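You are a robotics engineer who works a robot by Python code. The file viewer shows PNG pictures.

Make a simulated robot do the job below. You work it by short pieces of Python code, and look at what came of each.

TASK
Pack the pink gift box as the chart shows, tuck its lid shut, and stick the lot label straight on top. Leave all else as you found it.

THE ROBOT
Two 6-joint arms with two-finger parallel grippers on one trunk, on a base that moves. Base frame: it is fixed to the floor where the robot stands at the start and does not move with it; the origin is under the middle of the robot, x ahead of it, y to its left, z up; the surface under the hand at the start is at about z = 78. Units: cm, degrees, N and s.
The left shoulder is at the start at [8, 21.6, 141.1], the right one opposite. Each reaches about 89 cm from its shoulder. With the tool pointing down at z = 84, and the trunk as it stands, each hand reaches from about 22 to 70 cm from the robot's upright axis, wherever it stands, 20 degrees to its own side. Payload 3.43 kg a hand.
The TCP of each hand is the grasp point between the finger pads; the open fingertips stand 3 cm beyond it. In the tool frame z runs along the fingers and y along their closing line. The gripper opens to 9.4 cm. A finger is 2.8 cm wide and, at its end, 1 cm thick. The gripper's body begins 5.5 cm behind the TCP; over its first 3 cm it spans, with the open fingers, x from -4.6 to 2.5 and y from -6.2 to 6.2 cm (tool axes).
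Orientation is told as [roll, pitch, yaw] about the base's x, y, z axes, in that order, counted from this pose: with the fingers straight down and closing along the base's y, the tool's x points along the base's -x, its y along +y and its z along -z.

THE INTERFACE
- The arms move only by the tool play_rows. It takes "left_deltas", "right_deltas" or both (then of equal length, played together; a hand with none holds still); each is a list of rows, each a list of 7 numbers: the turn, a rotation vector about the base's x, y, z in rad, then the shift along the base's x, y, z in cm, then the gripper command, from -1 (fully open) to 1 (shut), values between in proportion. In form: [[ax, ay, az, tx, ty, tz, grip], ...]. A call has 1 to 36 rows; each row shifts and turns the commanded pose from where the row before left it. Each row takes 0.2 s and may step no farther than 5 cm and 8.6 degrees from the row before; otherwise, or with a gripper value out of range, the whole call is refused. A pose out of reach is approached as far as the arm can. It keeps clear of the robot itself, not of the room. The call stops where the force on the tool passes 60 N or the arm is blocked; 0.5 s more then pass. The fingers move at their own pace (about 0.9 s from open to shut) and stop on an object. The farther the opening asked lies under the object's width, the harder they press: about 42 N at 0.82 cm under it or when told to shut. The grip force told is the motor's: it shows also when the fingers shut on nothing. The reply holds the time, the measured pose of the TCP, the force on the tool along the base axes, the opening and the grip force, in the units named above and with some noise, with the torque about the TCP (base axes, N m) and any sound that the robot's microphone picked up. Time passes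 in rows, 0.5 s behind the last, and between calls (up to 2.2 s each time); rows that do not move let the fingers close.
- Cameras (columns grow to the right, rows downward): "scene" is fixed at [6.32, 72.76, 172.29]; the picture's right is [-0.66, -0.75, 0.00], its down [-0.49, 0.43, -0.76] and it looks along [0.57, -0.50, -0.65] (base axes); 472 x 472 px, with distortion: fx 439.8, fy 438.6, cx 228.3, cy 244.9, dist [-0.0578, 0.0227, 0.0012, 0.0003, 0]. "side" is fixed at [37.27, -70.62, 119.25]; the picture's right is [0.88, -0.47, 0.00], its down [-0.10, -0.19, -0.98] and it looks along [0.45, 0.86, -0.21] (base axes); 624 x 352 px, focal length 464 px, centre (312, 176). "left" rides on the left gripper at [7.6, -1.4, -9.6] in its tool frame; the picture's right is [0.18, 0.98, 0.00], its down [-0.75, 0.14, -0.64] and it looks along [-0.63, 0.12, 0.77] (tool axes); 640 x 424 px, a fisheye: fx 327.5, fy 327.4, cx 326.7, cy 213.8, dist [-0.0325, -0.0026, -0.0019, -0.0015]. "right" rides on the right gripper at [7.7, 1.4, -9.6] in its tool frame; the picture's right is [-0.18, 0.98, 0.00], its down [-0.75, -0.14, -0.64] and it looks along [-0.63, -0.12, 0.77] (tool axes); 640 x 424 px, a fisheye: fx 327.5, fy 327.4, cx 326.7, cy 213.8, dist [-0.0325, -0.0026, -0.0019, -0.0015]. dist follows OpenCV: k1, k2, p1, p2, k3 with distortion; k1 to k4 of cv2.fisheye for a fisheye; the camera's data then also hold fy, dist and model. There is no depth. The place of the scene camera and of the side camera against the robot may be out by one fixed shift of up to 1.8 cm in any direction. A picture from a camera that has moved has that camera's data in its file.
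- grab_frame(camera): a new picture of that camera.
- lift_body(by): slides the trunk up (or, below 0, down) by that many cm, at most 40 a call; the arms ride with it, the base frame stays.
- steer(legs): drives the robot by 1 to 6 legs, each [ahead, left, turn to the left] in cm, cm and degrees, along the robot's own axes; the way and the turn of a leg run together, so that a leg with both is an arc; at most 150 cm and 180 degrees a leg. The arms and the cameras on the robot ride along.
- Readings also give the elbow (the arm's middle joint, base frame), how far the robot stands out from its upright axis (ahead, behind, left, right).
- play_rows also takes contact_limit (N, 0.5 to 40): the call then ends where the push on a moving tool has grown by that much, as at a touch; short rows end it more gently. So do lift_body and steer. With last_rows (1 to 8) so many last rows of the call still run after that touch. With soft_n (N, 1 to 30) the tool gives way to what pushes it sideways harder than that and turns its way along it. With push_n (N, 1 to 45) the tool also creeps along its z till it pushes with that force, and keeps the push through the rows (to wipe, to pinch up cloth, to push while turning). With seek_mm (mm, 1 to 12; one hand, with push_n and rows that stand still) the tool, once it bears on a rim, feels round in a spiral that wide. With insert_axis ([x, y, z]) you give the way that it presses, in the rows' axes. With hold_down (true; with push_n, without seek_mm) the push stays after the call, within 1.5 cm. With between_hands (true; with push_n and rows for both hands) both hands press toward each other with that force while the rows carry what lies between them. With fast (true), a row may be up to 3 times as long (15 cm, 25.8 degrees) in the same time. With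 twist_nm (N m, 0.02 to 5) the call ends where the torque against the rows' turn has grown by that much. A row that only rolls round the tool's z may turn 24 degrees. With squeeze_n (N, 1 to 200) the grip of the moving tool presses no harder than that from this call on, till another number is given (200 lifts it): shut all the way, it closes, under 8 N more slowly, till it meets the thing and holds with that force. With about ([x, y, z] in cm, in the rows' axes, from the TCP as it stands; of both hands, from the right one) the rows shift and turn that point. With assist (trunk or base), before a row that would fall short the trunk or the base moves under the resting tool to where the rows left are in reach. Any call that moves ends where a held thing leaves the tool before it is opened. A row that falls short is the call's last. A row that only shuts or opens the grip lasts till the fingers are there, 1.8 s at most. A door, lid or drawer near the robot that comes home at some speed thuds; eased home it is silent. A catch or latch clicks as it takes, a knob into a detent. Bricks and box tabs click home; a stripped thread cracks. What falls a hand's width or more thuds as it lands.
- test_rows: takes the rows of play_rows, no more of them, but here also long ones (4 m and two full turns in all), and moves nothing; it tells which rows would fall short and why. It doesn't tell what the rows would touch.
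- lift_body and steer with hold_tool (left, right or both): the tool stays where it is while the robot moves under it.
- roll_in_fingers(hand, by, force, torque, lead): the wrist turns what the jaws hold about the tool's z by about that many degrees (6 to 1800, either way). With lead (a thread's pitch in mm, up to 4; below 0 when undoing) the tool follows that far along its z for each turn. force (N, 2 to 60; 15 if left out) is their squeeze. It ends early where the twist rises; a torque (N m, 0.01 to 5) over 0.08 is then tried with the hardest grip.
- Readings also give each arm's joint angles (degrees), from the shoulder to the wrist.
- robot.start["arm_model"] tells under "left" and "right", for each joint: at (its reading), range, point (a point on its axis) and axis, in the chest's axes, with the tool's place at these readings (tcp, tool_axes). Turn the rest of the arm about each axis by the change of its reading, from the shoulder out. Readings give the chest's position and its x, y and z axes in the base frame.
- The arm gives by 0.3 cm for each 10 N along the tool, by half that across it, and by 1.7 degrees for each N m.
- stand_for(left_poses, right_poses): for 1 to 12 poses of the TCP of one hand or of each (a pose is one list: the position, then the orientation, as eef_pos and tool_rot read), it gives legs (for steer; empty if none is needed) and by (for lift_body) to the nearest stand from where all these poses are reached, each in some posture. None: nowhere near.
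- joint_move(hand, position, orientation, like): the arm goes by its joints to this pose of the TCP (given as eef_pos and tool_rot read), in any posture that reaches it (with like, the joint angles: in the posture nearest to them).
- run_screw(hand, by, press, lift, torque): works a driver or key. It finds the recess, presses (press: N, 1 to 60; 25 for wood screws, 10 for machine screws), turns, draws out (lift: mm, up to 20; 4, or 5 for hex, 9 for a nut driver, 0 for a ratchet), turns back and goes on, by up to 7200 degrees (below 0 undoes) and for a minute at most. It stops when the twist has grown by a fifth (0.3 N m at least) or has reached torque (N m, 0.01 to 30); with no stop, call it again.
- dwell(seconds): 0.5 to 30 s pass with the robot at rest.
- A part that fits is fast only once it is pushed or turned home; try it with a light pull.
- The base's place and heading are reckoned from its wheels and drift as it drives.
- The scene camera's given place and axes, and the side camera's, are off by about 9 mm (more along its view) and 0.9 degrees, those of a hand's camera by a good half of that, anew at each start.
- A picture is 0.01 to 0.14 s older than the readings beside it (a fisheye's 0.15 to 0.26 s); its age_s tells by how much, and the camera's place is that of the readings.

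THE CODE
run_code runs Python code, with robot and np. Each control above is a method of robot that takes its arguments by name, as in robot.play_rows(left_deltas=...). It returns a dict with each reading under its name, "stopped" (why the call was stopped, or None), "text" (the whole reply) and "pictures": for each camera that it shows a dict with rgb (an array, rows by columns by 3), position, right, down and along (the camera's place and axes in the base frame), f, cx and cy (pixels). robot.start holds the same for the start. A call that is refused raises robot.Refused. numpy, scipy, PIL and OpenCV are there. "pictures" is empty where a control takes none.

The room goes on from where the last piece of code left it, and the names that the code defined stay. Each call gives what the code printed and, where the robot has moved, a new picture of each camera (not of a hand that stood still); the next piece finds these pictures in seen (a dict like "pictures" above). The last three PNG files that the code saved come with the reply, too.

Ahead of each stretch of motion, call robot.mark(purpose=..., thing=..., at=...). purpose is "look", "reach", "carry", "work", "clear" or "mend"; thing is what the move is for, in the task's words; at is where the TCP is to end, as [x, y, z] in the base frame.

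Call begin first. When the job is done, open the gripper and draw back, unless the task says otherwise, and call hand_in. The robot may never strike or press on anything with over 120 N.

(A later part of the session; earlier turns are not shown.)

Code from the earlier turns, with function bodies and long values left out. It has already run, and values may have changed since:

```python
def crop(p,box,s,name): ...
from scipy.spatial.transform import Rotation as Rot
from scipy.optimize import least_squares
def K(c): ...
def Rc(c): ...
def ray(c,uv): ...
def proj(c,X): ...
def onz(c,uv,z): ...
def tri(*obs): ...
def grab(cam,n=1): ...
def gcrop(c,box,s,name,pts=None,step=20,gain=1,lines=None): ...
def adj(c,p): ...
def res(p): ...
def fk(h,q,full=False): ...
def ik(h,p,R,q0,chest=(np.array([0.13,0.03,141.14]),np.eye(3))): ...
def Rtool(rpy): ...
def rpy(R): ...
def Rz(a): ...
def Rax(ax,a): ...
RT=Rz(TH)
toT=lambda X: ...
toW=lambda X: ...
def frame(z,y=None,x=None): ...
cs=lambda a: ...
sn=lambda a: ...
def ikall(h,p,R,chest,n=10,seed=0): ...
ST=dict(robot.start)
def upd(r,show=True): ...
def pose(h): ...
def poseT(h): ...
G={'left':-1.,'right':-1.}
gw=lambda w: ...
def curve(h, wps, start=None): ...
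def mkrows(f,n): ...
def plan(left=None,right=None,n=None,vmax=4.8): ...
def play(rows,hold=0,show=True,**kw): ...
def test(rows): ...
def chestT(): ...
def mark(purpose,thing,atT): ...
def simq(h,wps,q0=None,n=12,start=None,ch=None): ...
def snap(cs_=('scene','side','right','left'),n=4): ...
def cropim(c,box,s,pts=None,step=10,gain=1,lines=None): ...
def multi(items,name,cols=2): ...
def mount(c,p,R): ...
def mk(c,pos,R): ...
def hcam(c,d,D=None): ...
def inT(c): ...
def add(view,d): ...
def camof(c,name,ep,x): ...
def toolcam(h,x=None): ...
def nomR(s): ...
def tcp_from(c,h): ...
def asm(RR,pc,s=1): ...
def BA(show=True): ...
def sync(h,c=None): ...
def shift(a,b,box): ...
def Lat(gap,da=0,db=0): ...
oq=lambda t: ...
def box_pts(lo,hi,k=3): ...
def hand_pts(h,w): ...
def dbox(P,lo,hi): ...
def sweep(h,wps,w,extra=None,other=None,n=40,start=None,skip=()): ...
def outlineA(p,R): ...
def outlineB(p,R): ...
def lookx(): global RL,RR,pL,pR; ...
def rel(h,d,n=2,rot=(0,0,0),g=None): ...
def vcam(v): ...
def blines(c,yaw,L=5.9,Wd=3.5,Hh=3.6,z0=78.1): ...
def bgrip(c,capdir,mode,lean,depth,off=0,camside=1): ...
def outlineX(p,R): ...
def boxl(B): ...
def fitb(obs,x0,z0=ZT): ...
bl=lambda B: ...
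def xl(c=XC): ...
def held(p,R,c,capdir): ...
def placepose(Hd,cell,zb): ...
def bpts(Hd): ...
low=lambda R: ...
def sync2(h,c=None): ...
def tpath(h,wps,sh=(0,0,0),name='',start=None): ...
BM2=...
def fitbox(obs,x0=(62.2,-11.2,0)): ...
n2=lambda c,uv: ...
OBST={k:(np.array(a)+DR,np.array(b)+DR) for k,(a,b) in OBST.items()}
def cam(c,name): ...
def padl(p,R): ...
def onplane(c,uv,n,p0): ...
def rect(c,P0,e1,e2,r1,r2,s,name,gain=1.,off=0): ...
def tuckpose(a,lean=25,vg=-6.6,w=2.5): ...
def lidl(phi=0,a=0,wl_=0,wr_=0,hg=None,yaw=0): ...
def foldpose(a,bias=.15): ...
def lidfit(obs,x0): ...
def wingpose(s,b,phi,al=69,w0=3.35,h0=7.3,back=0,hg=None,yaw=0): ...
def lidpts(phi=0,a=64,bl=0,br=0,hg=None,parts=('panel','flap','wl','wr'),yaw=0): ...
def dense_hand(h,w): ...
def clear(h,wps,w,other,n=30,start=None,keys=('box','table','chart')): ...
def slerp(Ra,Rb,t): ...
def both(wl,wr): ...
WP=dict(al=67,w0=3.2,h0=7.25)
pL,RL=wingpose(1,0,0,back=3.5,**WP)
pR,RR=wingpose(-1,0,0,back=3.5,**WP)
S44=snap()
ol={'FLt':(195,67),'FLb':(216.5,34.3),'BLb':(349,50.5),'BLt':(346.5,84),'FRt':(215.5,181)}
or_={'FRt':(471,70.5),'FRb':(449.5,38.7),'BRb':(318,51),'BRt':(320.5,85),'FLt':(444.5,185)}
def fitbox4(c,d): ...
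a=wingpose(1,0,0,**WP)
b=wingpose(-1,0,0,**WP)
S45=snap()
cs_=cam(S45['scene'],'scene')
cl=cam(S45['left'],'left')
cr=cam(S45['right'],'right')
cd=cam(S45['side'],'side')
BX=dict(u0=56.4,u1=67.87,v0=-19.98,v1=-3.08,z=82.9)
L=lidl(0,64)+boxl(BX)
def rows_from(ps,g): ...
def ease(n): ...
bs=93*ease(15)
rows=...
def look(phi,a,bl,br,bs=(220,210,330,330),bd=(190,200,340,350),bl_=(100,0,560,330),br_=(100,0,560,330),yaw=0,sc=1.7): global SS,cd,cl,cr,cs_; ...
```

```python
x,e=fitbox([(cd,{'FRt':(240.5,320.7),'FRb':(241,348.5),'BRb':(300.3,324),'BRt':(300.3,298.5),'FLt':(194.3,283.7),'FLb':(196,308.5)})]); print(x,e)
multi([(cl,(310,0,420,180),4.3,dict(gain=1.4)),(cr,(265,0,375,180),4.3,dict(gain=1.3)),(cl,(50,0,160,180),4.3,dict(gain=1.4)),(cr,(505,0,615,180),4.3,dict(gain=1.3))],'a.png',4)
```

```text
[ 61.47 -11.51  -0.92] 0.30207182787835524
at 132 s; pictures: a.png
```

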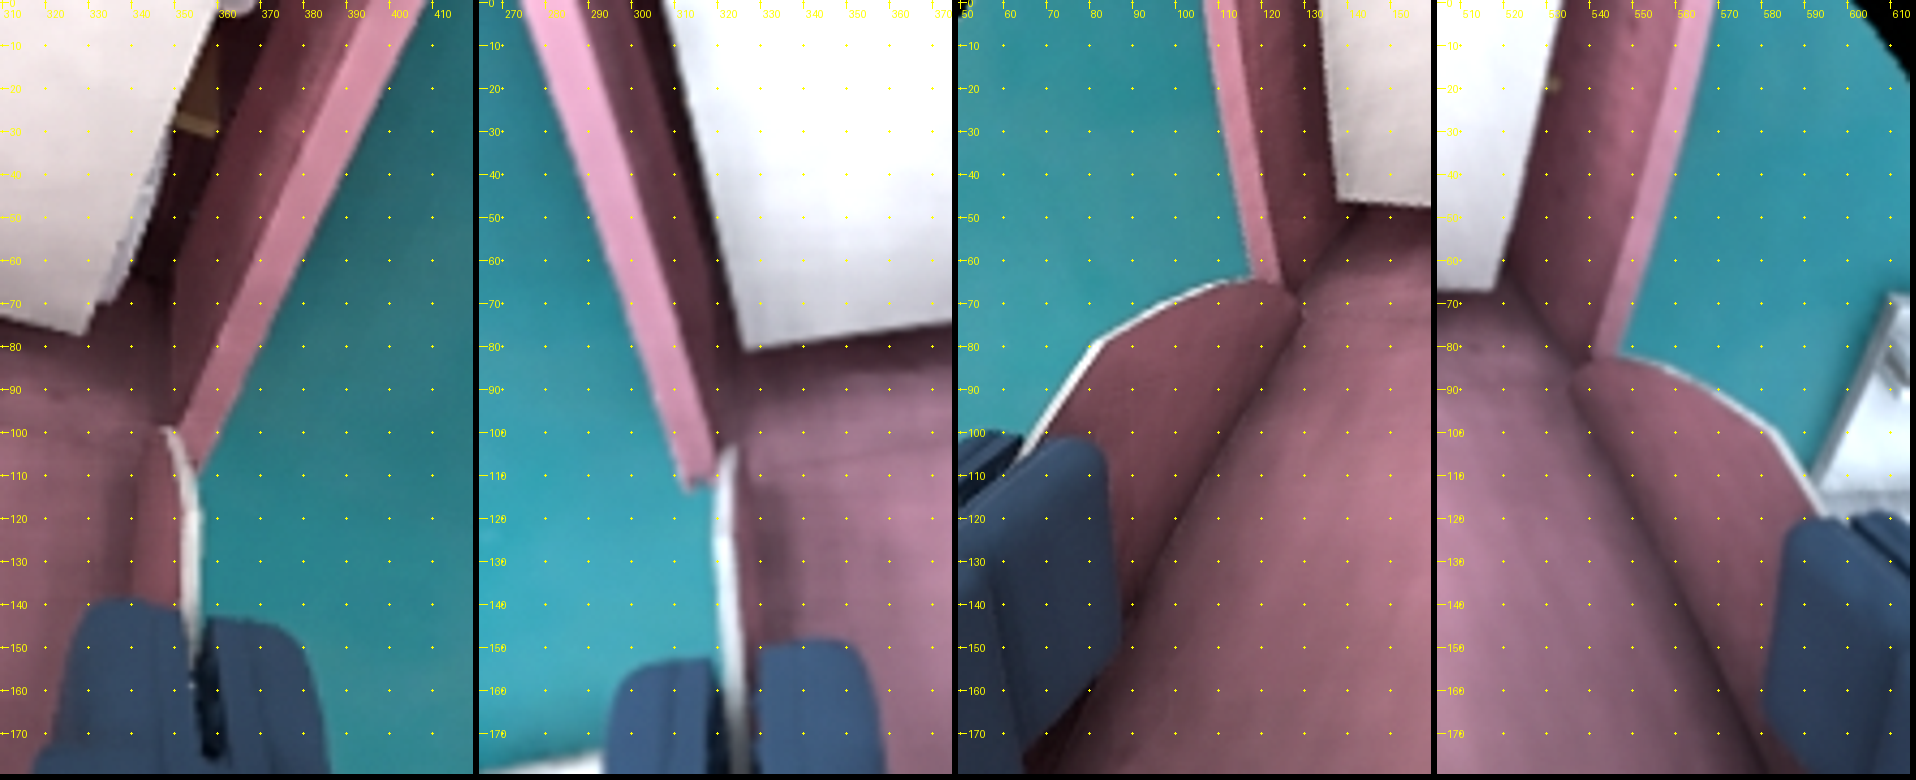

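```python
print('L wall inner',onz(cl,[(394,0),(372,50),(352.5,97)],82.9),'outer',onz(cl,[(408,0),(384,50),(356,108)],82.9))
print('L wing',onplane(cl,[(354.2,120),(354,140)],(1,0,0),(67.55-4.05,0,0)))
print('R wall inner',onz(cr,[(287,0),(304,50),(319,100)],82.9),'outer',onz(cr,[(275,0),(293.5,50),(313,113)],82.9))
print('R wing',onplane(cr,[(321.5,122),(323,145)],(1,0,0),(67.3-4.05,0,0)))
print('corner L',tri((cl,(354.2,119)),(cr,(583,100))),'corner R',tri((cl,(81.5,79.5)),(cr,(321.5,122))))
print('root L',tri((cl,(343,101)),(cr,(535.5,89))),'root R',tri((cl,(129,71)),(cr,(330,108))))
```

```text
L wall inner [[59.45 -3.48 82.9 ]
 [63.01 -3.55 82.9 ]
 [67.01 -3.58 82.9 ]] outer [[59.19 -2.82 82.9 ]
 [62.79 -2.9  82.9 ]
 [67.93 -3.07 82.9 ]]
L wing [[63.5  -4.37 88.37]
 [63.5  -4.36 89.57]]
R wall inner [[ 59.02 -19.33  82.9 ]
 [ 62.38 -19.36  82.9 ]
 [ 66.42 -19.47  82.9 ]] outer [[ 58.83 -19.9   82.9 ]
 [ 62.21 -19.91  82.9 ]
 [ 67.45 -20.13  82.9 ]]
R wing [[ 63.25 -18.87  87.99]
 [ 63.25 -18.89  89.39]]
corner L (array([63.78, -4.3 , 88.04]), [0.01, 0.01]) corner R (array([ 63.31, -18.88,  87.95]), [0.01, 0.01])
root L (array([67.42, -4.13, 83.24]), [0.13, 0.13]) root R (array([ 66.78, -18.88,  83.46]), [0.0, 0.0])
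at 132 s; pictures: none, as the robot has not moved
```

```python
P0={'left':wingpose(1,93,0,**WP),'right':wingpose(-1,93,0,**WP)}
AX={'left':np.array([67.5,-4,82.95]),'right':np.array([67.25,-19,82.95])}
def swing(h,phi):
    Q=Rax(Rz(-.7)@[0,1,0],-phi); p,R=P0[h]; return AX[h]+Q@(p-AX[h]),Q@R
OBST['box']=((55.7,-19.98,78),(67.3,-3.0,82.9))
for phi in(50,52,54,56):
    o=[]
    for h in P0:
        p,R=swing(h,phi); Q=p+dense_hand(h,.2)@R.T; o.append((p.round(1),round(dbox(Q,*OBST['box']),2),round(dbox(Q,*OBST['table']),2)))
    print(phi,o)
ph=54*ease(10)
rows={h+'_deltas':rows_from([swing(h,f) for f in ph],G[h]) for h in P0}
test(rows)
print(onz(cl,[(359,29)],81.7),onz(cl,[(337,69),(348,35)],81.5))
rect(cl,(0,0,78.1),(0,-1,0),(1,0,0),(-12,30),(44,60),20,None)
c=cam(S44['right'],'right'); print(onz(c,[(520,50),(492,170),(440,265)],78.1)); c=cam(S44['left'],'left'); print(onz(c,[(138,30),(170,160),(220,260)],78.1))
```

```text
50 [(array([57.3, -4.2, 86.3]), np.float64(1.19), np.float64(2.52)), (array([ 57.3, -18.7,  86.5]), np.float64(1.4), np.float64(2.72))]
52 [(array([57.2, -4.2, 85.9]), np.float64(0.91), np.float64(1.94)), (array([ 57.1, -18.7,  86.1]), np.float64(1.13), np.float64(2.13))]
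54 [(array([57.1, -4.2, 85.6]), np.float64(0.64), np.float64(1.47)), (array([ 57. , -18.7,  85.8]), np.float64(0.86), np.float64(1.63))]
56 [(array([57.1, -4.2, 85.2]), np.float64(0.36), np.float64(1.13)), (array([ 56.9, -18.7,  85.4]), np.float64(0.59), np.float64(1.26))]
10 rows: every row is in reach
[62.51 -4.45 81.7 ] [[66.08 -4.91 81.5 ]
 [63.25 -4.92 81.5 ]]
[[ 48.64 -18.66  78.1 ]
 [ 46.7    2.71  78.1 ]
 [ 48.27  45.97  78.1 ]]
[[ 48.75  -2.54  78.1 ]
 [ 47.46 -24.36  78.1 ]
 [ 48.69 -69.63  78.1 ]]
at 132 s; pictures: scene, side
```

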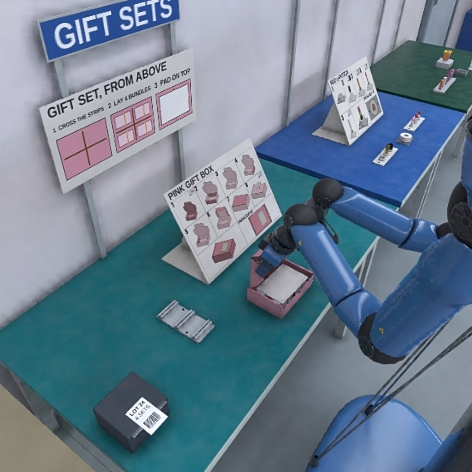

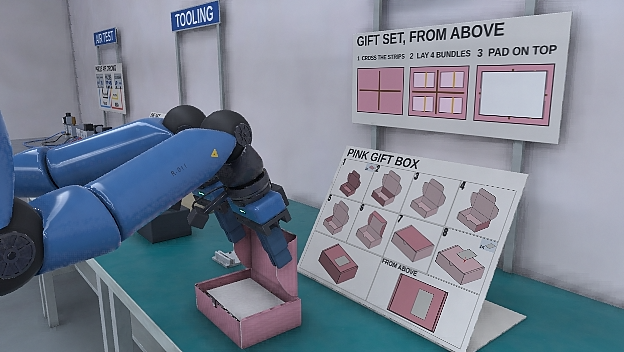

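```python
ph=53*ease(10)
rows={h+'_deltas':rows_from([swing(h,f) for f in ph],G[h]) for h in P0}
mark('work','lid of the pink gift box',swing('left',53)[0])
r=play(rows,hold=2,contact_limit=12)
HG=np.array([67.35,-11.5,82.95]); BX=dict(u0=55.85,u1=67.32,v0=-19.95,v1=-3.05,z=82.9)
look(53,64,93,93,yaw=-1); S47=SS
print(swing('left',53)[0],swing('right',53)[0])
```

```text
t 136.9 stopped: None
  left T [57.17 -4.16 85.67] rpyT [-11.9 -75.7  13.3] w 0.09 gf 24.7 F_T [0.34 2.18 1.1 ] q [-49 -11   0  82 -89 -48 107]
  right T [ 57.13 -18.68  85.94] rpyT [  8.2 -75.8 -10.2] w 0.32 gf 1.0 F_T [-0.73 -2.1   0.2 ] q [-32 -20   0  88 -97 -33 109]
  TEXT: left joints allow a turn about the tool's z of: [280.0, -60.0] | right joints allow a turn about the tool's z of: [60.0, -280.0]
[57.18 -4.18 85.75] [ 57.09 -18.72  85.94]
at 137 s; pictures: scene, right, left, side, a.png, b.png
```

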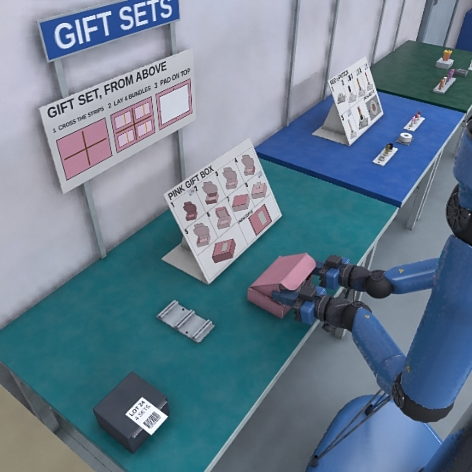

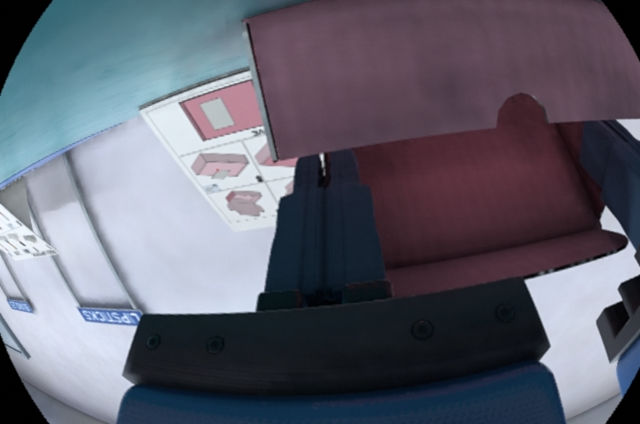

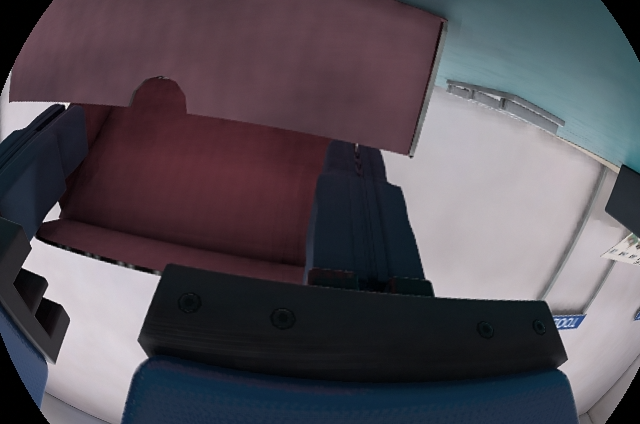

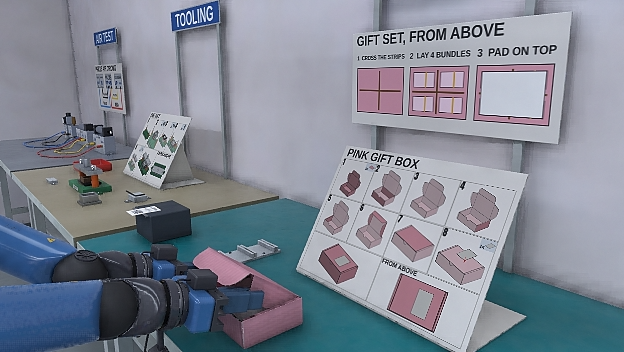

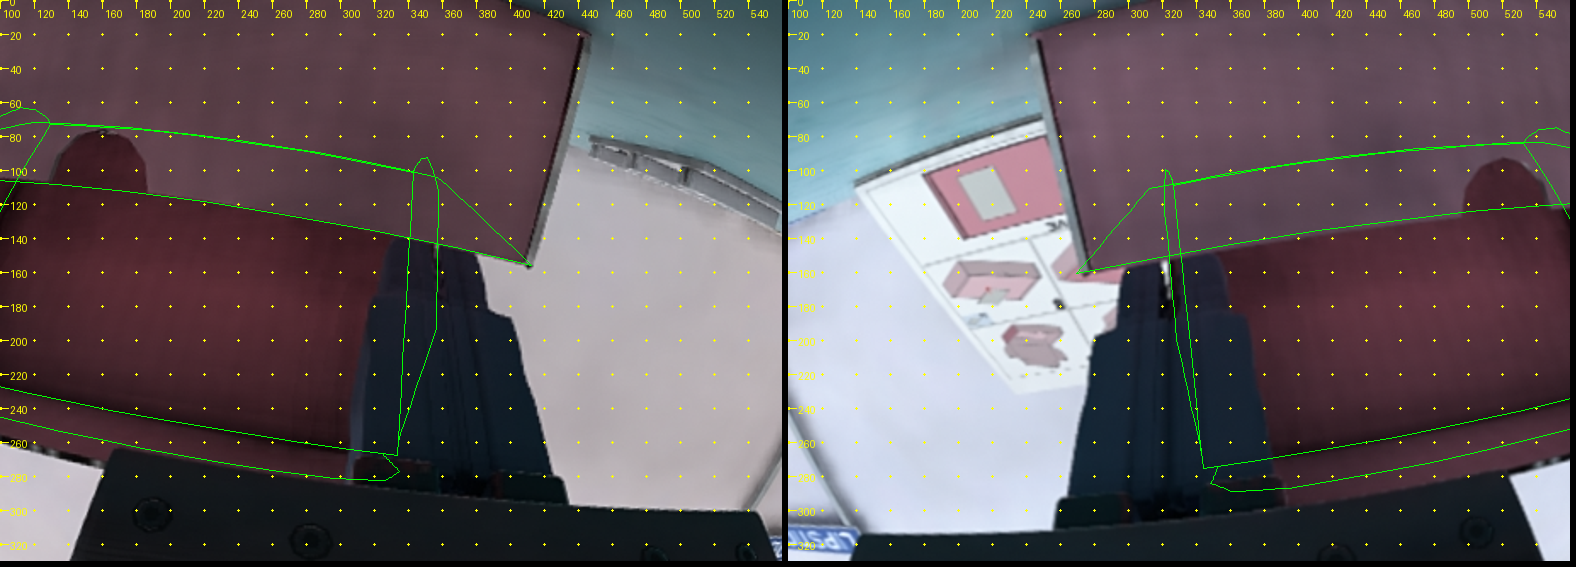

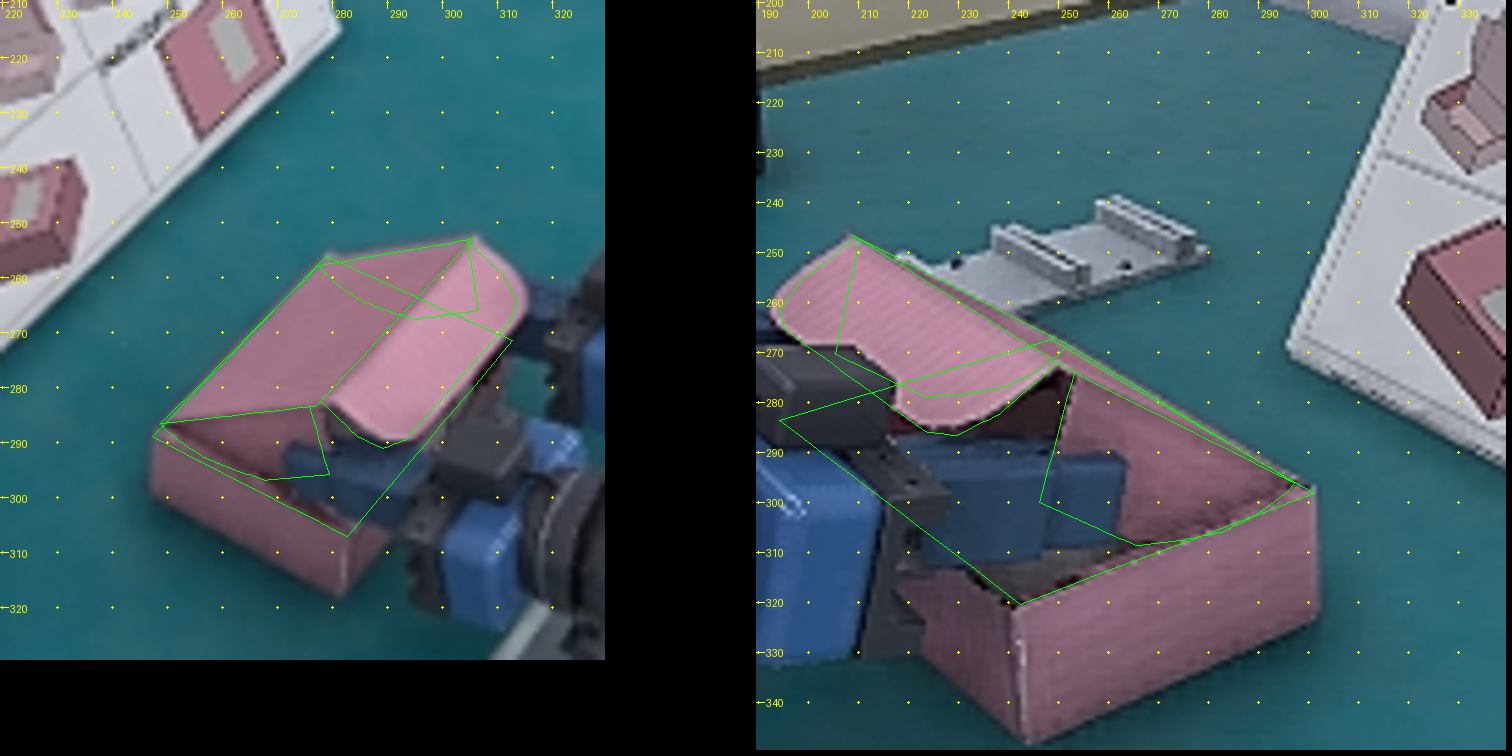

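```python
x,e=fitbox([(cd,{'FRt':(242.5,320.7),'FRb':(243.5,348.3),'BRb':(302,323),'BRt':(301.5,298)})]); print(x,e)
print(fitbox([(cl,{'FLt':(411,156),'FLb':(444,21),'FRt':(10,101)})]),fitbox([(cr,{'FRt':(273,161),'FRb':(245,21)})]))
HG=np.array([67.45,-11.5,82.95])
RP=frame((0,.5,-.866),x=(0,-.866,-.5))
TIPR=np.array([[x_,y_,z_] for x_ in(-1.3,1.3) for y_,z_ in((-.95,2.65),(-.7,2.88),(.7,2.88),(.95,2.65))])
def presspose(e,h=5.0,v=-14,gap=0,R=None):
    R=RP if R is None else R
    n=np.array([sn(e),0,cs(e)]); c=HG+h*np.array([-cs(e),0,sn(e)])+(.1+gap)*n; c[1]=v
    Q=TIPR@R.T; return c-Q[np.argmin(Q@n+1e-3*Q[:,0])],R
pr,Rr=swing('right',53)
ST['right_eef_pos']=toW(pr); ST['right_tool_rot']=rpy(RT@Rr)
pp,_=presspose(37,gap=.7)
print(pp)
b1=pr-3.1*Rr[:,2]
wr=[(b1,Rr,gw(.9)),(b1+[0,-3.2,.2],slerp(Rr,RP,.06),gw(.9)),((56.8,-24.5,89.5),slerp(Rr,RP,.45),gw(.3)),((62.5,-20,92.5),slerp(Rr,RP,.9),gw(0.02)),(pp+[.5,-.7,1.5],RP,gw(.02)),(pp,RP,gw(.02))]
p2,R2=swing('left',53); LH=p2+dense_hand('left',.1)@R2.T
clear('right',wr,.9,lidpts(53,64,93,90),n=40)
clear('right',wr,.9,LH,n=20)
rows=plan(right=wr); test(rows); simq('right',wr,n=10)
```

```text
[ 61.63 -11.53   0.12] 0.3267103963980844
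(array([ 62.08, -11.44,  -0.88]), np.float64(1.6250614441877715)) (array([ 65.22, -24.31, -81.75]), np.float64(2.123872621857835))
[ 64.64 -14.31  89.74]
right other [0.2, 0.1, 0.1, 0.4, 1.5, 1.8, 2.0, 2.2, 2.3, 2.4, 2.5, 2.6, 2.6, 2.6, 2.6, 2.6, 2.6, 2.5, 2.5, 2.4, 2.3, 2.2, 2.1, 1.9, 1.8, 1.6, 1.5, 1.4, 1.3, 1.3, 1.3, 1.3, 1.3, 1.3, 1.3, 1.3, 1.6, 1.9, 2.0, 1.7, 0.3] {'box': np.float64(1.0), 'table': np.float64(1.9), 'chart': np.float64(9.9)}
right other [1.5, 1.5, 5.2, 6.5, 7.4, 8.2, 9.0, 9.7, 10.4, 11.0, 11.5, 12.0, 12.2, 12.0, 11.8, 11.6, 11.4, 11.2, 11.2, 9.5, 7.3] {'box': np.float64(1.0), 'table': np.float64(1.9), 'chart': np.float64(9.9)}
17 rows: right hand would fall short: row 5, 6, 7, 8, 9, 10, 11, 12, 13, 14 (row 5: the arm can't take that pose from this posture; short by 0.8 cm and 7.0 degrees; another posture of the arm reaches the last pose; with assist the robot looks for a place from which the rows are in reach)
r [ 57.1 -18.7  85.9] [-32. -20.   0.  88. -97. -33. 109.] 
r [ 54.1 -21.7  86.9] [ -23.  -27.    0.   96. -101.  -20.  107.] 
r [ 54.4 -23.1  87.4] [  -7.  -29.    0.  101. -123.    5.  118.] 
r [ 55.1 -24.   88.2] [   5.  -27.    0.  105. -122.   27.  107.] 
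r [ 56.1 -24.4  89. ] [  12.  -23.    0.  107. -128.   44.  105.] 
r [ 57.1 -24.5  89.8] [  14.  -18.    0.  108. -133.   58.  104.] 
r [ 58.2 -24.   90.7] [  14.  -13.    0.  108. -137.   71.  104.] 
r [ 59.5 -23.   91.6] [  11.   -7.    0.  106. -140.   81.  103.] 
r [ 61.  -21.5  92.3] [   7.    0.    0.  103. -144.   90.  102.] 
r [ 63.1 -19.3  92.4] [   2.    8.    0.   96. -147.   97.  100.] 
r [ 64.6 -14.3  89.7] [  -5.   14.    0.   84. -150.   94.   98.]
at 137 s; pictures: scene, side
```

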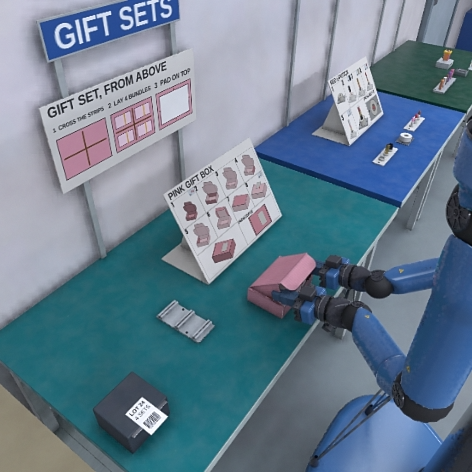

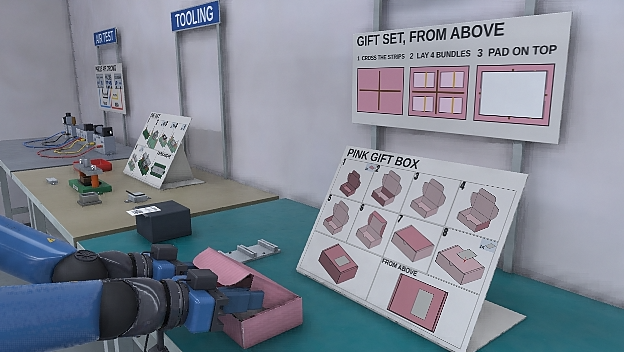

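```python
def PY(pitch,yaw):
    return Rz(yaw)@frame((cs(pitch),0,-sn(pitch)),x=(-sn(pitch),0,-cs(pitch)))
RP=PY(62,80)
pp,_=presspose(37,gap=.7); print(pp)
wr=[(b1,Rr,gw(.9)),(b1+[0.2,-3.0,.6],PY(22,-2),gw(.9)),((56.8,-23.7,89),PY(48,3),gw(.3)),((60.5,-21.8,92.3),PY(64,35),gw(0.02)),(pp+[.2,-2,2],PY(63,72),gw(.02)),(pp,RP,gw(.02))]
clear('right',wr,.9,lidpts(53,64,93,90),n=40)
clear('right',wr,.9,LH,n=20)
rows=plan(right=wr); test(rows); simq('right',wr,n=12)
```

```text
[ 64.59 -14.32  89.75]
right other [0.2, 0.1, 0.1, 0.2, 1.1, 1.5, 1.8, 2.0, 2.2, 2.5, 2.6, 2.7, 2.6, 2.5, 2.4, 2.4, 2.3, 2.2, 2.2, 2.1, 1.9, 1.8, 1.7, 1.6, 1.5, 1.4, 1.3, 1.2, 1.1, 1.2, 1.3, 1.5, 1.7, 1.9, 2.0, 2.1, 2.1, 2.1, 1.8, 1.1, 0.3] {'box': np.float64(1.0), 'table': np.float64(1.9), 'chart': np.float64(10.9)}
right other [1.5, 1.5, 4.2, 5.4, 6.3, 6.9, 7.4, 7.8, 8.3, 9.0, 9.6, 10.2, 10.7, 11.0, 11.1, 11.2, 11.2, 11.2, 10.4, 9.2, 7.3] {'box': np.float64(1.0), 'table': np.float64(1.9), 'chart': np.float64(10.9)}
19 rows: every row is in reach
r [ 57.1 -18.7  85.9] [-32. -20.   0.  88. -97. -33. 109.] 
r [ 54.2 -20.3  87.1] [-32. -26.   0.  98. -84. -32.  95.] 
r [ 54.7 -22.5  87.7] [-21. -27.   0. 106. -47. -27.  54.] 
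r [ 55.7 -23.4  88.3] [-14. -25.   0. 111. -17. -37.  22.] 
r [ 56.8 -23.7  89. ] [-10. -20.   0. 114.  -6. -52.   9.] 
r [ 57.8 -23.5  90.1] [ -6. -17.   0. 115.   3. -61.  -7.] 
r [ 58.9 -22.9  91.3] [ -4. -12.   0. 115.   9. -71. -18.] 
r [ 59.9 -22.2  92.2] [ -3.  -7.   0. 113.  12. -81. -27.] 
r [ 61.1 -21.4  92.3] [ -2.  -2.   0. 110.  16. -86. -36.] 
r [ 62.6 -20.1  92.2] [ -2.   2.   0. 105.  19. -88. -45.] 
r [ 64.  -18.6  92.1] [ -3.   6.   0. 100.  22. -90. -54.] 
r [ 64.8 -16.7  91.8] [ -4.   9.   0.  95.  24. -92. -62.] 
r [ 64.6 -14.3  89.8] [ -6.  11.   0.  88.  27. -91. -71.]
at 137 s; pictures: scene, side
```

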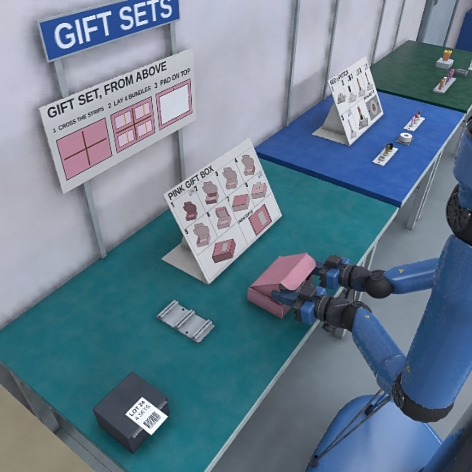

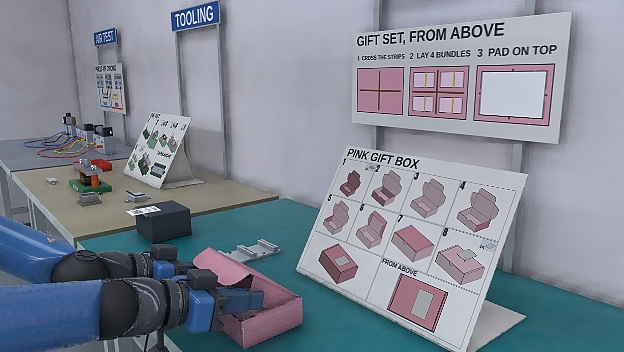

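```python
eh=np.array([-sn(53),0,cs(53)]); CL=np.array([67.5,-4.05,82.95])
def unf(d):
    Q=Rax(eh,-d); return CL+Q@(p2-CL),Q@R2
wr2=wr[1:]
ST['right_eef_pos']=toW(b1)
rest=plan(right=wr2)['right_deltas']
ST['right_eef_pos']=toW(pr)
g=gw(1.0)
rr=[[0,0,0,0,0,0,g]]*3+rows_from([(pr+(b1-pr)*t,Rr) for t in(0,.3,.65,1)],g)
for k in range(3): rest[k][6]=g
rr+=rest
ll=rows_from([unf(d) for d in(0,3,6,8.5)],G['left']); ll+=[[0,0,0,0,0,0,G['left']]]*(len(rr)-len(ll))
rows={'left_deltas':ll,'right_deltas':rr}; test(rows)
mark('reach','lid of the pink gift box',pp)
r=play(rows,hold=2)
BX=dict(u0=56.0,u1=67.47,v0=-19.95,v1=-3.05,z=82.9)
look(53,64,85,85); S48=SS
print(unf(8.5)[0],pp)
```

```text
24 rows: every row is in reach
t 142.2 stopped: None
  left T [57.3  -3.75 85.72] rpyT [ 12.8 -75.2 -15.6] w 0.09 gf 24.9 F_T [ 0.18 -0.14  0.7 ] q [-46 -13   0  83 -90 -42 100]
  right T [ 64.33 -14.17  89.79] rpyT [  0.3 -28.   79.5] w 0.03 gf 11.6 F_T [-0.41 -1.04  0.1 ] q [ -7  11   0  89  27 -91 -70]
  TEXT: left joints allow a turn about the tool's z of: [270.0, -70.0] | right joints allow a turn about the tool's z of: [240.0, -100.0]
[57.2  -3.59 85.77] [ 64.59 -14.32  89.75]
at 142 s; pictures: scene, right, left, side, a.png, b.png
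```

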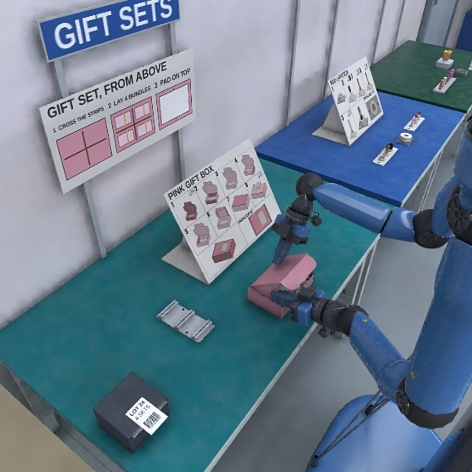

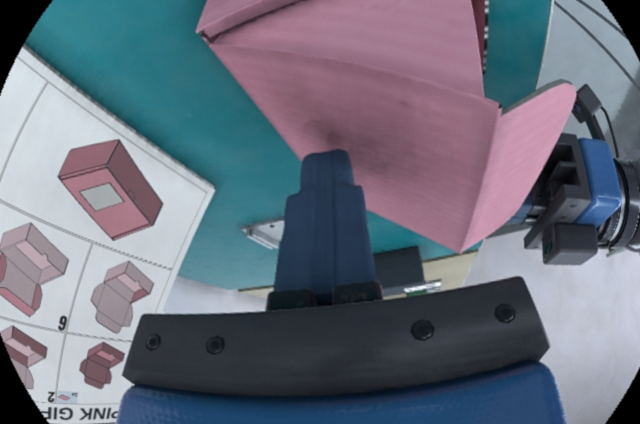

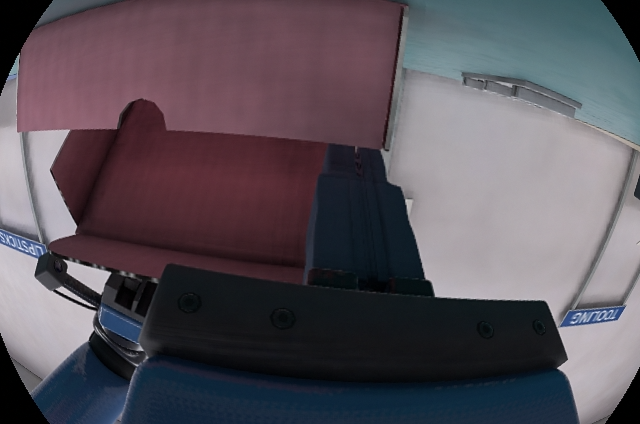

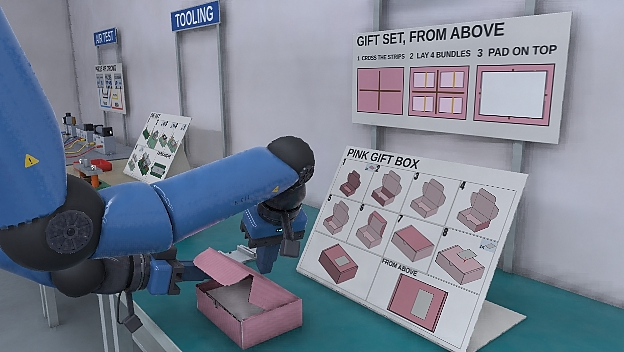

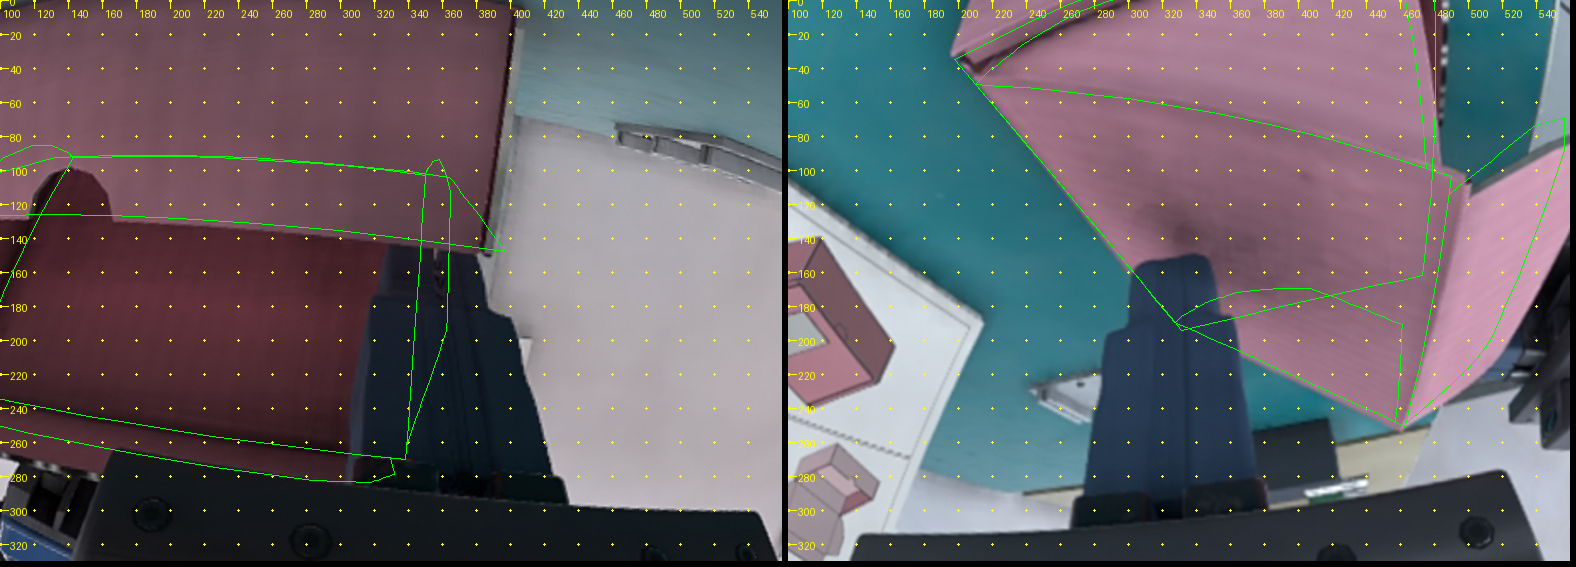

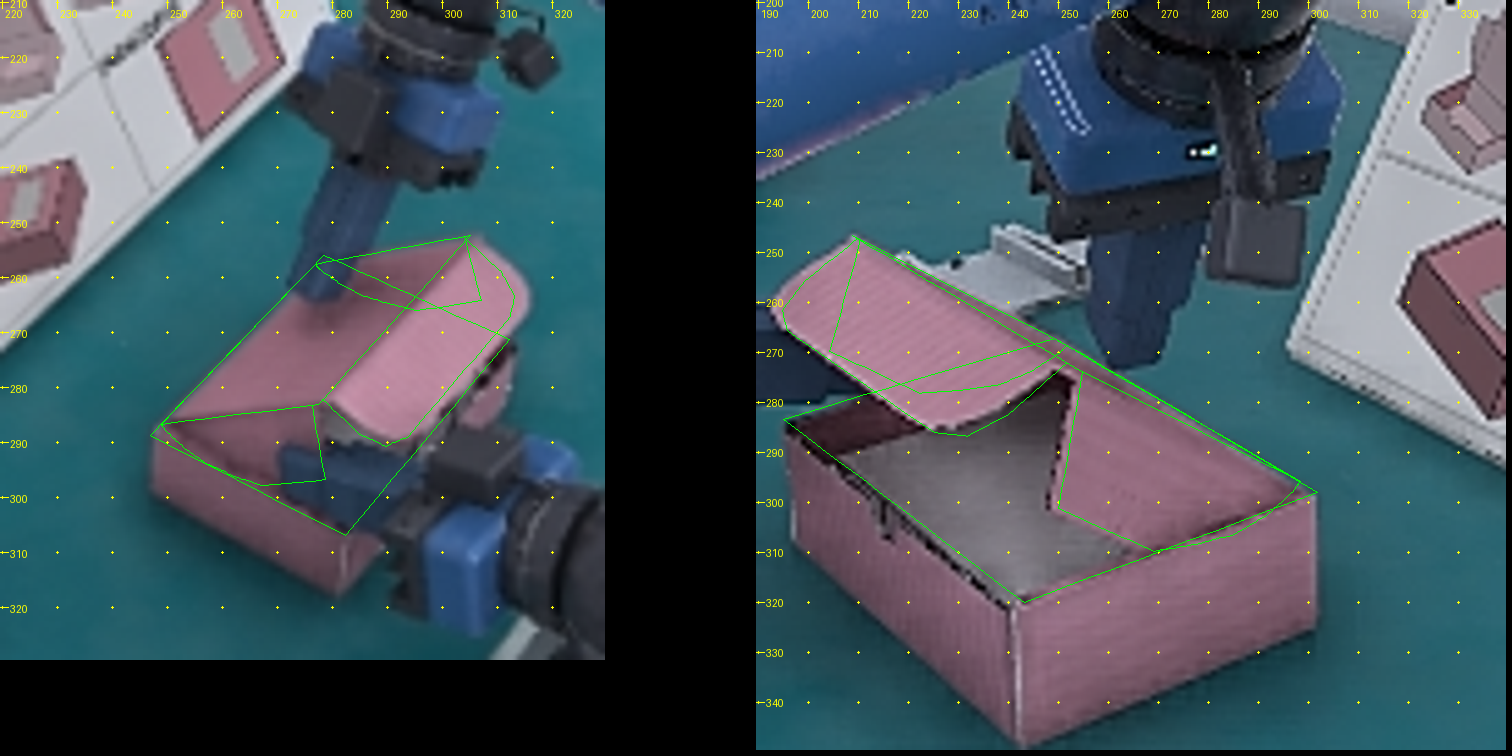

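```python
n=np.array([sn(37),0,cs(37)])
mark('work','lid of the pink gift box',pp-.7*n)
r=play(rel('right',-1.1*n,n=6),contact_limit=2.0)
print(r['text'])
for i in range(3):
    c=grab('right'); print(tcp_from(c,'right')[0])
```

```text
t 143.5 stopped: stopped in row 4 (right hand): the force on the tool changed by as much as was asked; the commanded pose now lies on the row's line, as far along as the tool got
  left T [57.31 -3.74 85.68] rpyT [ 11.2 -75.1 -14.1] w 0.09 gf 24.8 F_T [-0.12 -0.59  0.9 ] q [-46 -13   0  83 -90 -42 100]
  right T [ 64.25 -14.2   89.52] rpyT [  0.3 -28.   79.4] w 0.03 gf 11.9 F_T [-0.61  0.53  0.6 ] q [ -7  11   0  88  27 -90 -71]
  TEXT: right joints allow a turn about the tool's z of: [240.0, -100.0] | stopped in row 4 (right hand): the force on the tool changed by as much as was asked; the commanded pose now lies on the row's line, as far along as the tool got
t: 143.5
left_eef_pos: [56.92, 7.66, 85.68]
left_tool_rot: [11.2, -75.1, -2.7]
left_wrist_force: [0.0, -0.6, 0.9]
left_ft_torque: [-0.23, 0.06, 0.08]
left_width: 0.09
left_grip_force: 24.8
left_joint angles: [-45.8, -13.0, 0.0, 83.4, -89.8, -41.7, 100.3]
left_elbow: [13.54, 20.91, 104.97]
right_eef_pos: [65.79, -1.22, 89.52]
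right_tool_rot: [0.3, -28.0, 90.8]
right_wrist_force: [-0.7, 0.4, 0.6]
right_ft_torque: [-0.01, 0.03, 0.01]
right_width: 0.03
right_grip_force: 11.9
right_joint angles: [-6.8, 10.9, 0.0, 88.1, 26.8, -90.4, -70.7]
right_elbow: [35.92, -20.68, 105.98]
right joints allow a turn about the tool's z of: [240.0, -100.0]
trunk travel left (down, up): [-74.3, 9.7]
robot x, y, heading: [13.91, -4.31, 10.9]
stands out: [56.4, 38.4, 33.0, 35.6]
chest position: [13.77, -4.23, 141.19]
chest axes: [[0.9809, 0.1945, -0.0001], [-0.1945, 0.9809, 0.0], [0.0001, 0.0, 1.0]]
stopped in row 4 (right hand): the force on the tool changed by as much as was asked; the commanded pose now lies on the row's line, as far along as the tool got
[ 64.27 -14.32  89.34]
[ 64.27 -14.32  89.34]
[ 64.27 -14.32  89.34]
at 144 s; pictures: scene, right, side
```

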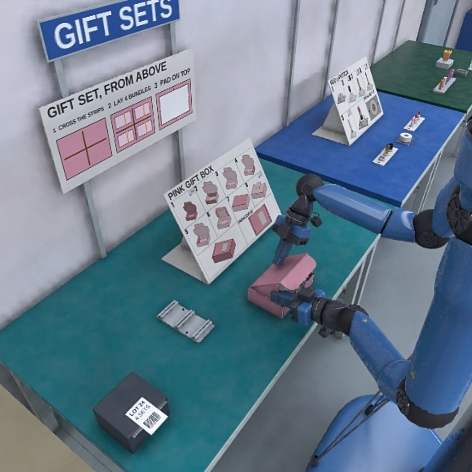

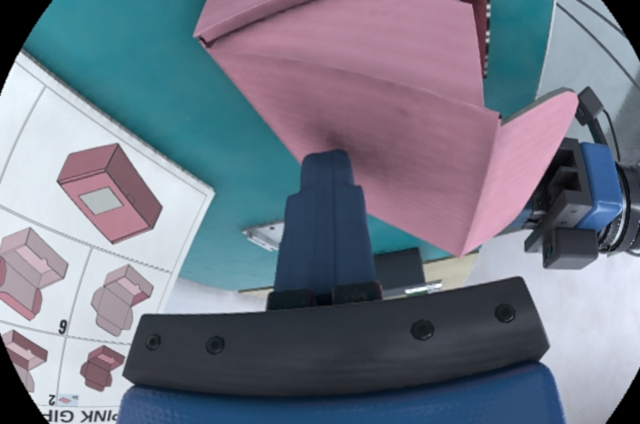

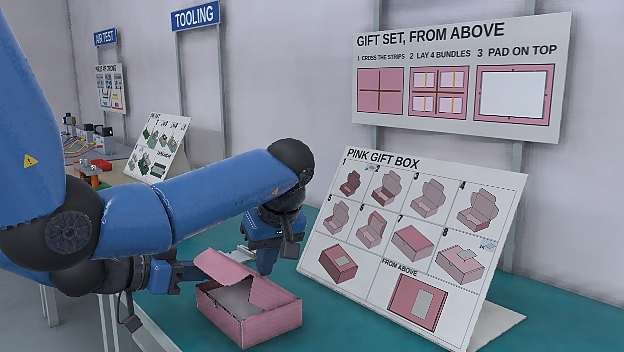

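```python
RF=PY(50,-15)
def flapst(e,d,L=11.15):
    cr_=HG+L*np.array([-cs(e),0,sn(e)]); t=np.array([-cs(d),0,-sn(d)]); n=np.array([-sn(d),0,cs(d)]); return cr_,t,n
def pushpose(e,d,w,gap=0,v=-12.5,R=None):
    R=RF if R is None else R
    cr_,t,n=flapst(e,d); c=cr_+w*t+gap*n; c[1]=v
    Q=TIPR@R.T; k=np.argmin(Q@np.array([-sn(80),0,cs(80)])); return c-Q[k],R
pl,Rl=unf(8.5); ST['left_eef_pos']=toW(pl); ST['left_tool_rot']=rpy(RT@Rl)
ps,_=pushpose(27,35,3.0,gap=1.3); print(ps,pushpose(27,78,3.0)[0],pushpose(19,86,2.3)[0])
l1=pl-3.2*Rl[:,2]
wl=[(l1,Rl,gw(.9)),(l1+[-.4,2.2,.9],PY(24,-4),gw(.9)),((53.2,-1.8,90.2),PY(42,-10),gw(.3)),((52.6,-6.5,91),PY(50,-15),gw(.02)),(ps,RF,gw(.02))]
clear('left',wl,.9,lidpts(53,62,85,85),n=30); clear('left',wl,.9,lidpts(63,62,85,85),n=30)
p3,R3=presspose(27); RHp=p3+dense_hand('right',.1)@R3.T
clear('left',wl+[pushpose(27,78,3.0)],.1,RHp,n=20)
rows=plan(left=wl); test(rows); simq('left',wl+[pushpose(27,78,3.0),pushpose(19,86,2.3)],n=12)
```

```text
[ 51.38 -12.44  88.73] [ 53.96 -12.44  86.45] [ 53.82 -12.44  85.66]
left other [0.3, 0.4, 0.5, 0.4, 0.4, 0.6, 1.0, 1.3, 1.6, 1.7, 1.6, 1.5, 1.4, 1.3, 1.2, 1.1, 1.0, 1.0, 1.0, 1.1, 1.0, 0.8, 0.9, 0.9, 0.9, 0.8, 0.8, 0.7, 0.5, 0.2, 0.5] {'box': np.float64(0.8), 'table': np.float64(1.7), 'chart': np.float64(19.8)}
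left other [0.0, 0.1, 0.1, 0.1, 0.0, 0.1, 0.6, 1.0, 1.3, 1.4, 1.4, 1.4, 1.4, 1.4, 1.3, 1.4, 1.4, 1.6, 1.7, 1.8, 1.8, 1.9, 2.0, 2.1, 2.2, 2.2, 2.1, 1.9, 1.7, 1.4, 1.1] {'box': np.float64(0.8), 'table': np.float64(1.7), 'chart': np.float64(19.8)}
left other [7.3, 8.4, 9.1, 9.7, 10.5, 10.7, 10.6, 10.4, 10.3, 10.1, 10.0, 9.9, 9.7, 9.0, 7.5, 6.5, 6.0, 5.9, 6.2, 5.8, 4.1] {'box': np.float64(0.8), 'table': np.float64(1.7), 'chart': np.float64(19.8)}
9 rows: every row is in reach
l [57.2 -3.6 85.8] [-46. -13.   0.  83. -91. -42. 100.] 
l [54.1 -3.5 86.5] [-52. -17.   0.  88. -88. -47.  99.] 
l [53.8 -2.3 87. ] [-49. -19.   0.  94. -79. -44.  91.] 
l [53.7 -1.2 87.4] [-45. -21.   0.  99. -68. -41.  81.] 
l [53.6 -1.3 88.1] [-43. -22.   0. 104. -55. -41.  67.] 
l [53.4 -1.4 89. ] [-41. -22.   0. 108. -42. -44.  54.] 
l [53.3 -1.6 89.8] [-39. -22.   0. 112. -32. -48.  42.] 
l [53.1 -2.4 90.5] [-38. -20.   0. 115. -24. -54.  34.] 
l [52.7 -5.5 91. ] [-42. -16.   0. 115. -21. -62.  31.] 
l [52.2 -8.7 90.7] [-47. -13.   0. 112. -22. -65.  35.] 
l [ 51.5 -12.   89.4] [-52. -10.   0. 107. -25. -65.  41.] 
l [ 52.7 -12.4  87.7] [-51.  -8.   0. 102. -25. -62.  41.] 
l [ 53.8 -12.4  85.7] [-49.  -7.   0.  97. -25. -58.  41.]
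at 144 s; pictures: scene, side
```

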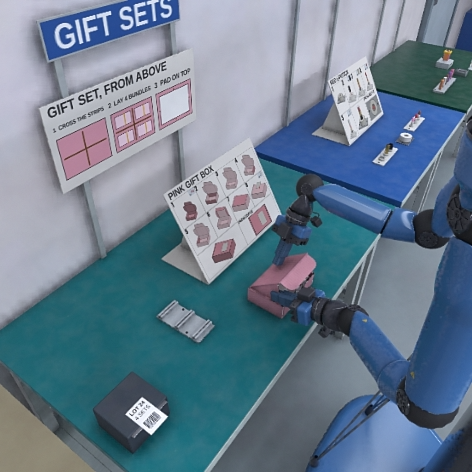

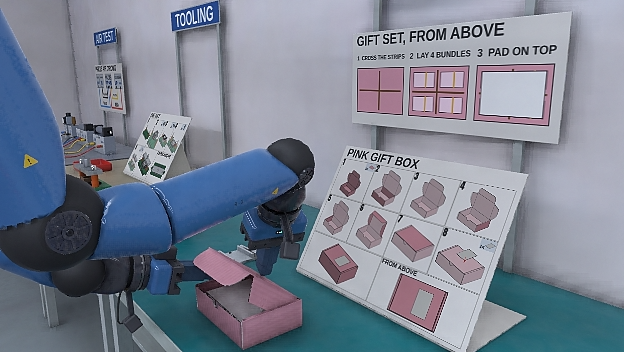

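```python
ps,_=pushpose(27,35,3.0,gap=1.4)
wl2=[(l1+[-.4,2.4,.8],PY(23,-4),gw(.9)),((53.0,-1.4,90),PY(42,-10),gw(.3)),((52.0,-6.5,90.8),PY(50,-15),gw(.02)),(ps,RF,gw(.02))]
ST['left_eef_pos']=toW(l1); rest=plan(left=wl2,n=12)['left_deltas']
g=gw(.9)
ll=[[0,0,0,0,0,0,g]]*3+rows_from([(pl+(l1-pl)*t,Rl) for t in(0,.3,.65,1)],g)+rest
es=[37,37,36.3,35.6]+[35.6]*5+list(35.6-8.6*ease(6)[1:])+[27]*4
print(len(ll),len(es)-1)
rr=rows_from([presspose(e) for e in es],G['right'])
rows={'left_deltas':ll,'right_deltas':rr}; test(rows)
mark('reach','tuck flap of the lid',ps)
r=play(rows,hold=2)
look(63,62,85,85); S49=SS
print(ps,presspose(27)[0])
```

```text
18 18
18 rows: every row is in reach
t 147.9 stopped: None
  left T [ 51.15 -12.33  88.89] rpyT [ -0.6 -39.7 -14. ] w 0.0 gf 26.5 F_T [-0.74  0.35  0.1 ] q [-52 -10   0 106 -26 -65  43]
  right T [ 63.94 -14.27  88.84] rpyT [  0.3 -28.   79.4] w 0.03 gf 11.6 F_T [ 0.72 -0.96  2.  ] q [ -7  10   0  88  27 -90 -71]
  TEXT: left joints allow a turn about the tool's z of: [210.0, -130.0] | right joints allow a turn about the tool's z of: [240.0, -100.0]
[ 51.32 -12.44  88.81] [ 63.69 -14.32  88.46]
at 148 s; pictures: scene, right, left, side, a.png, b.png
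```

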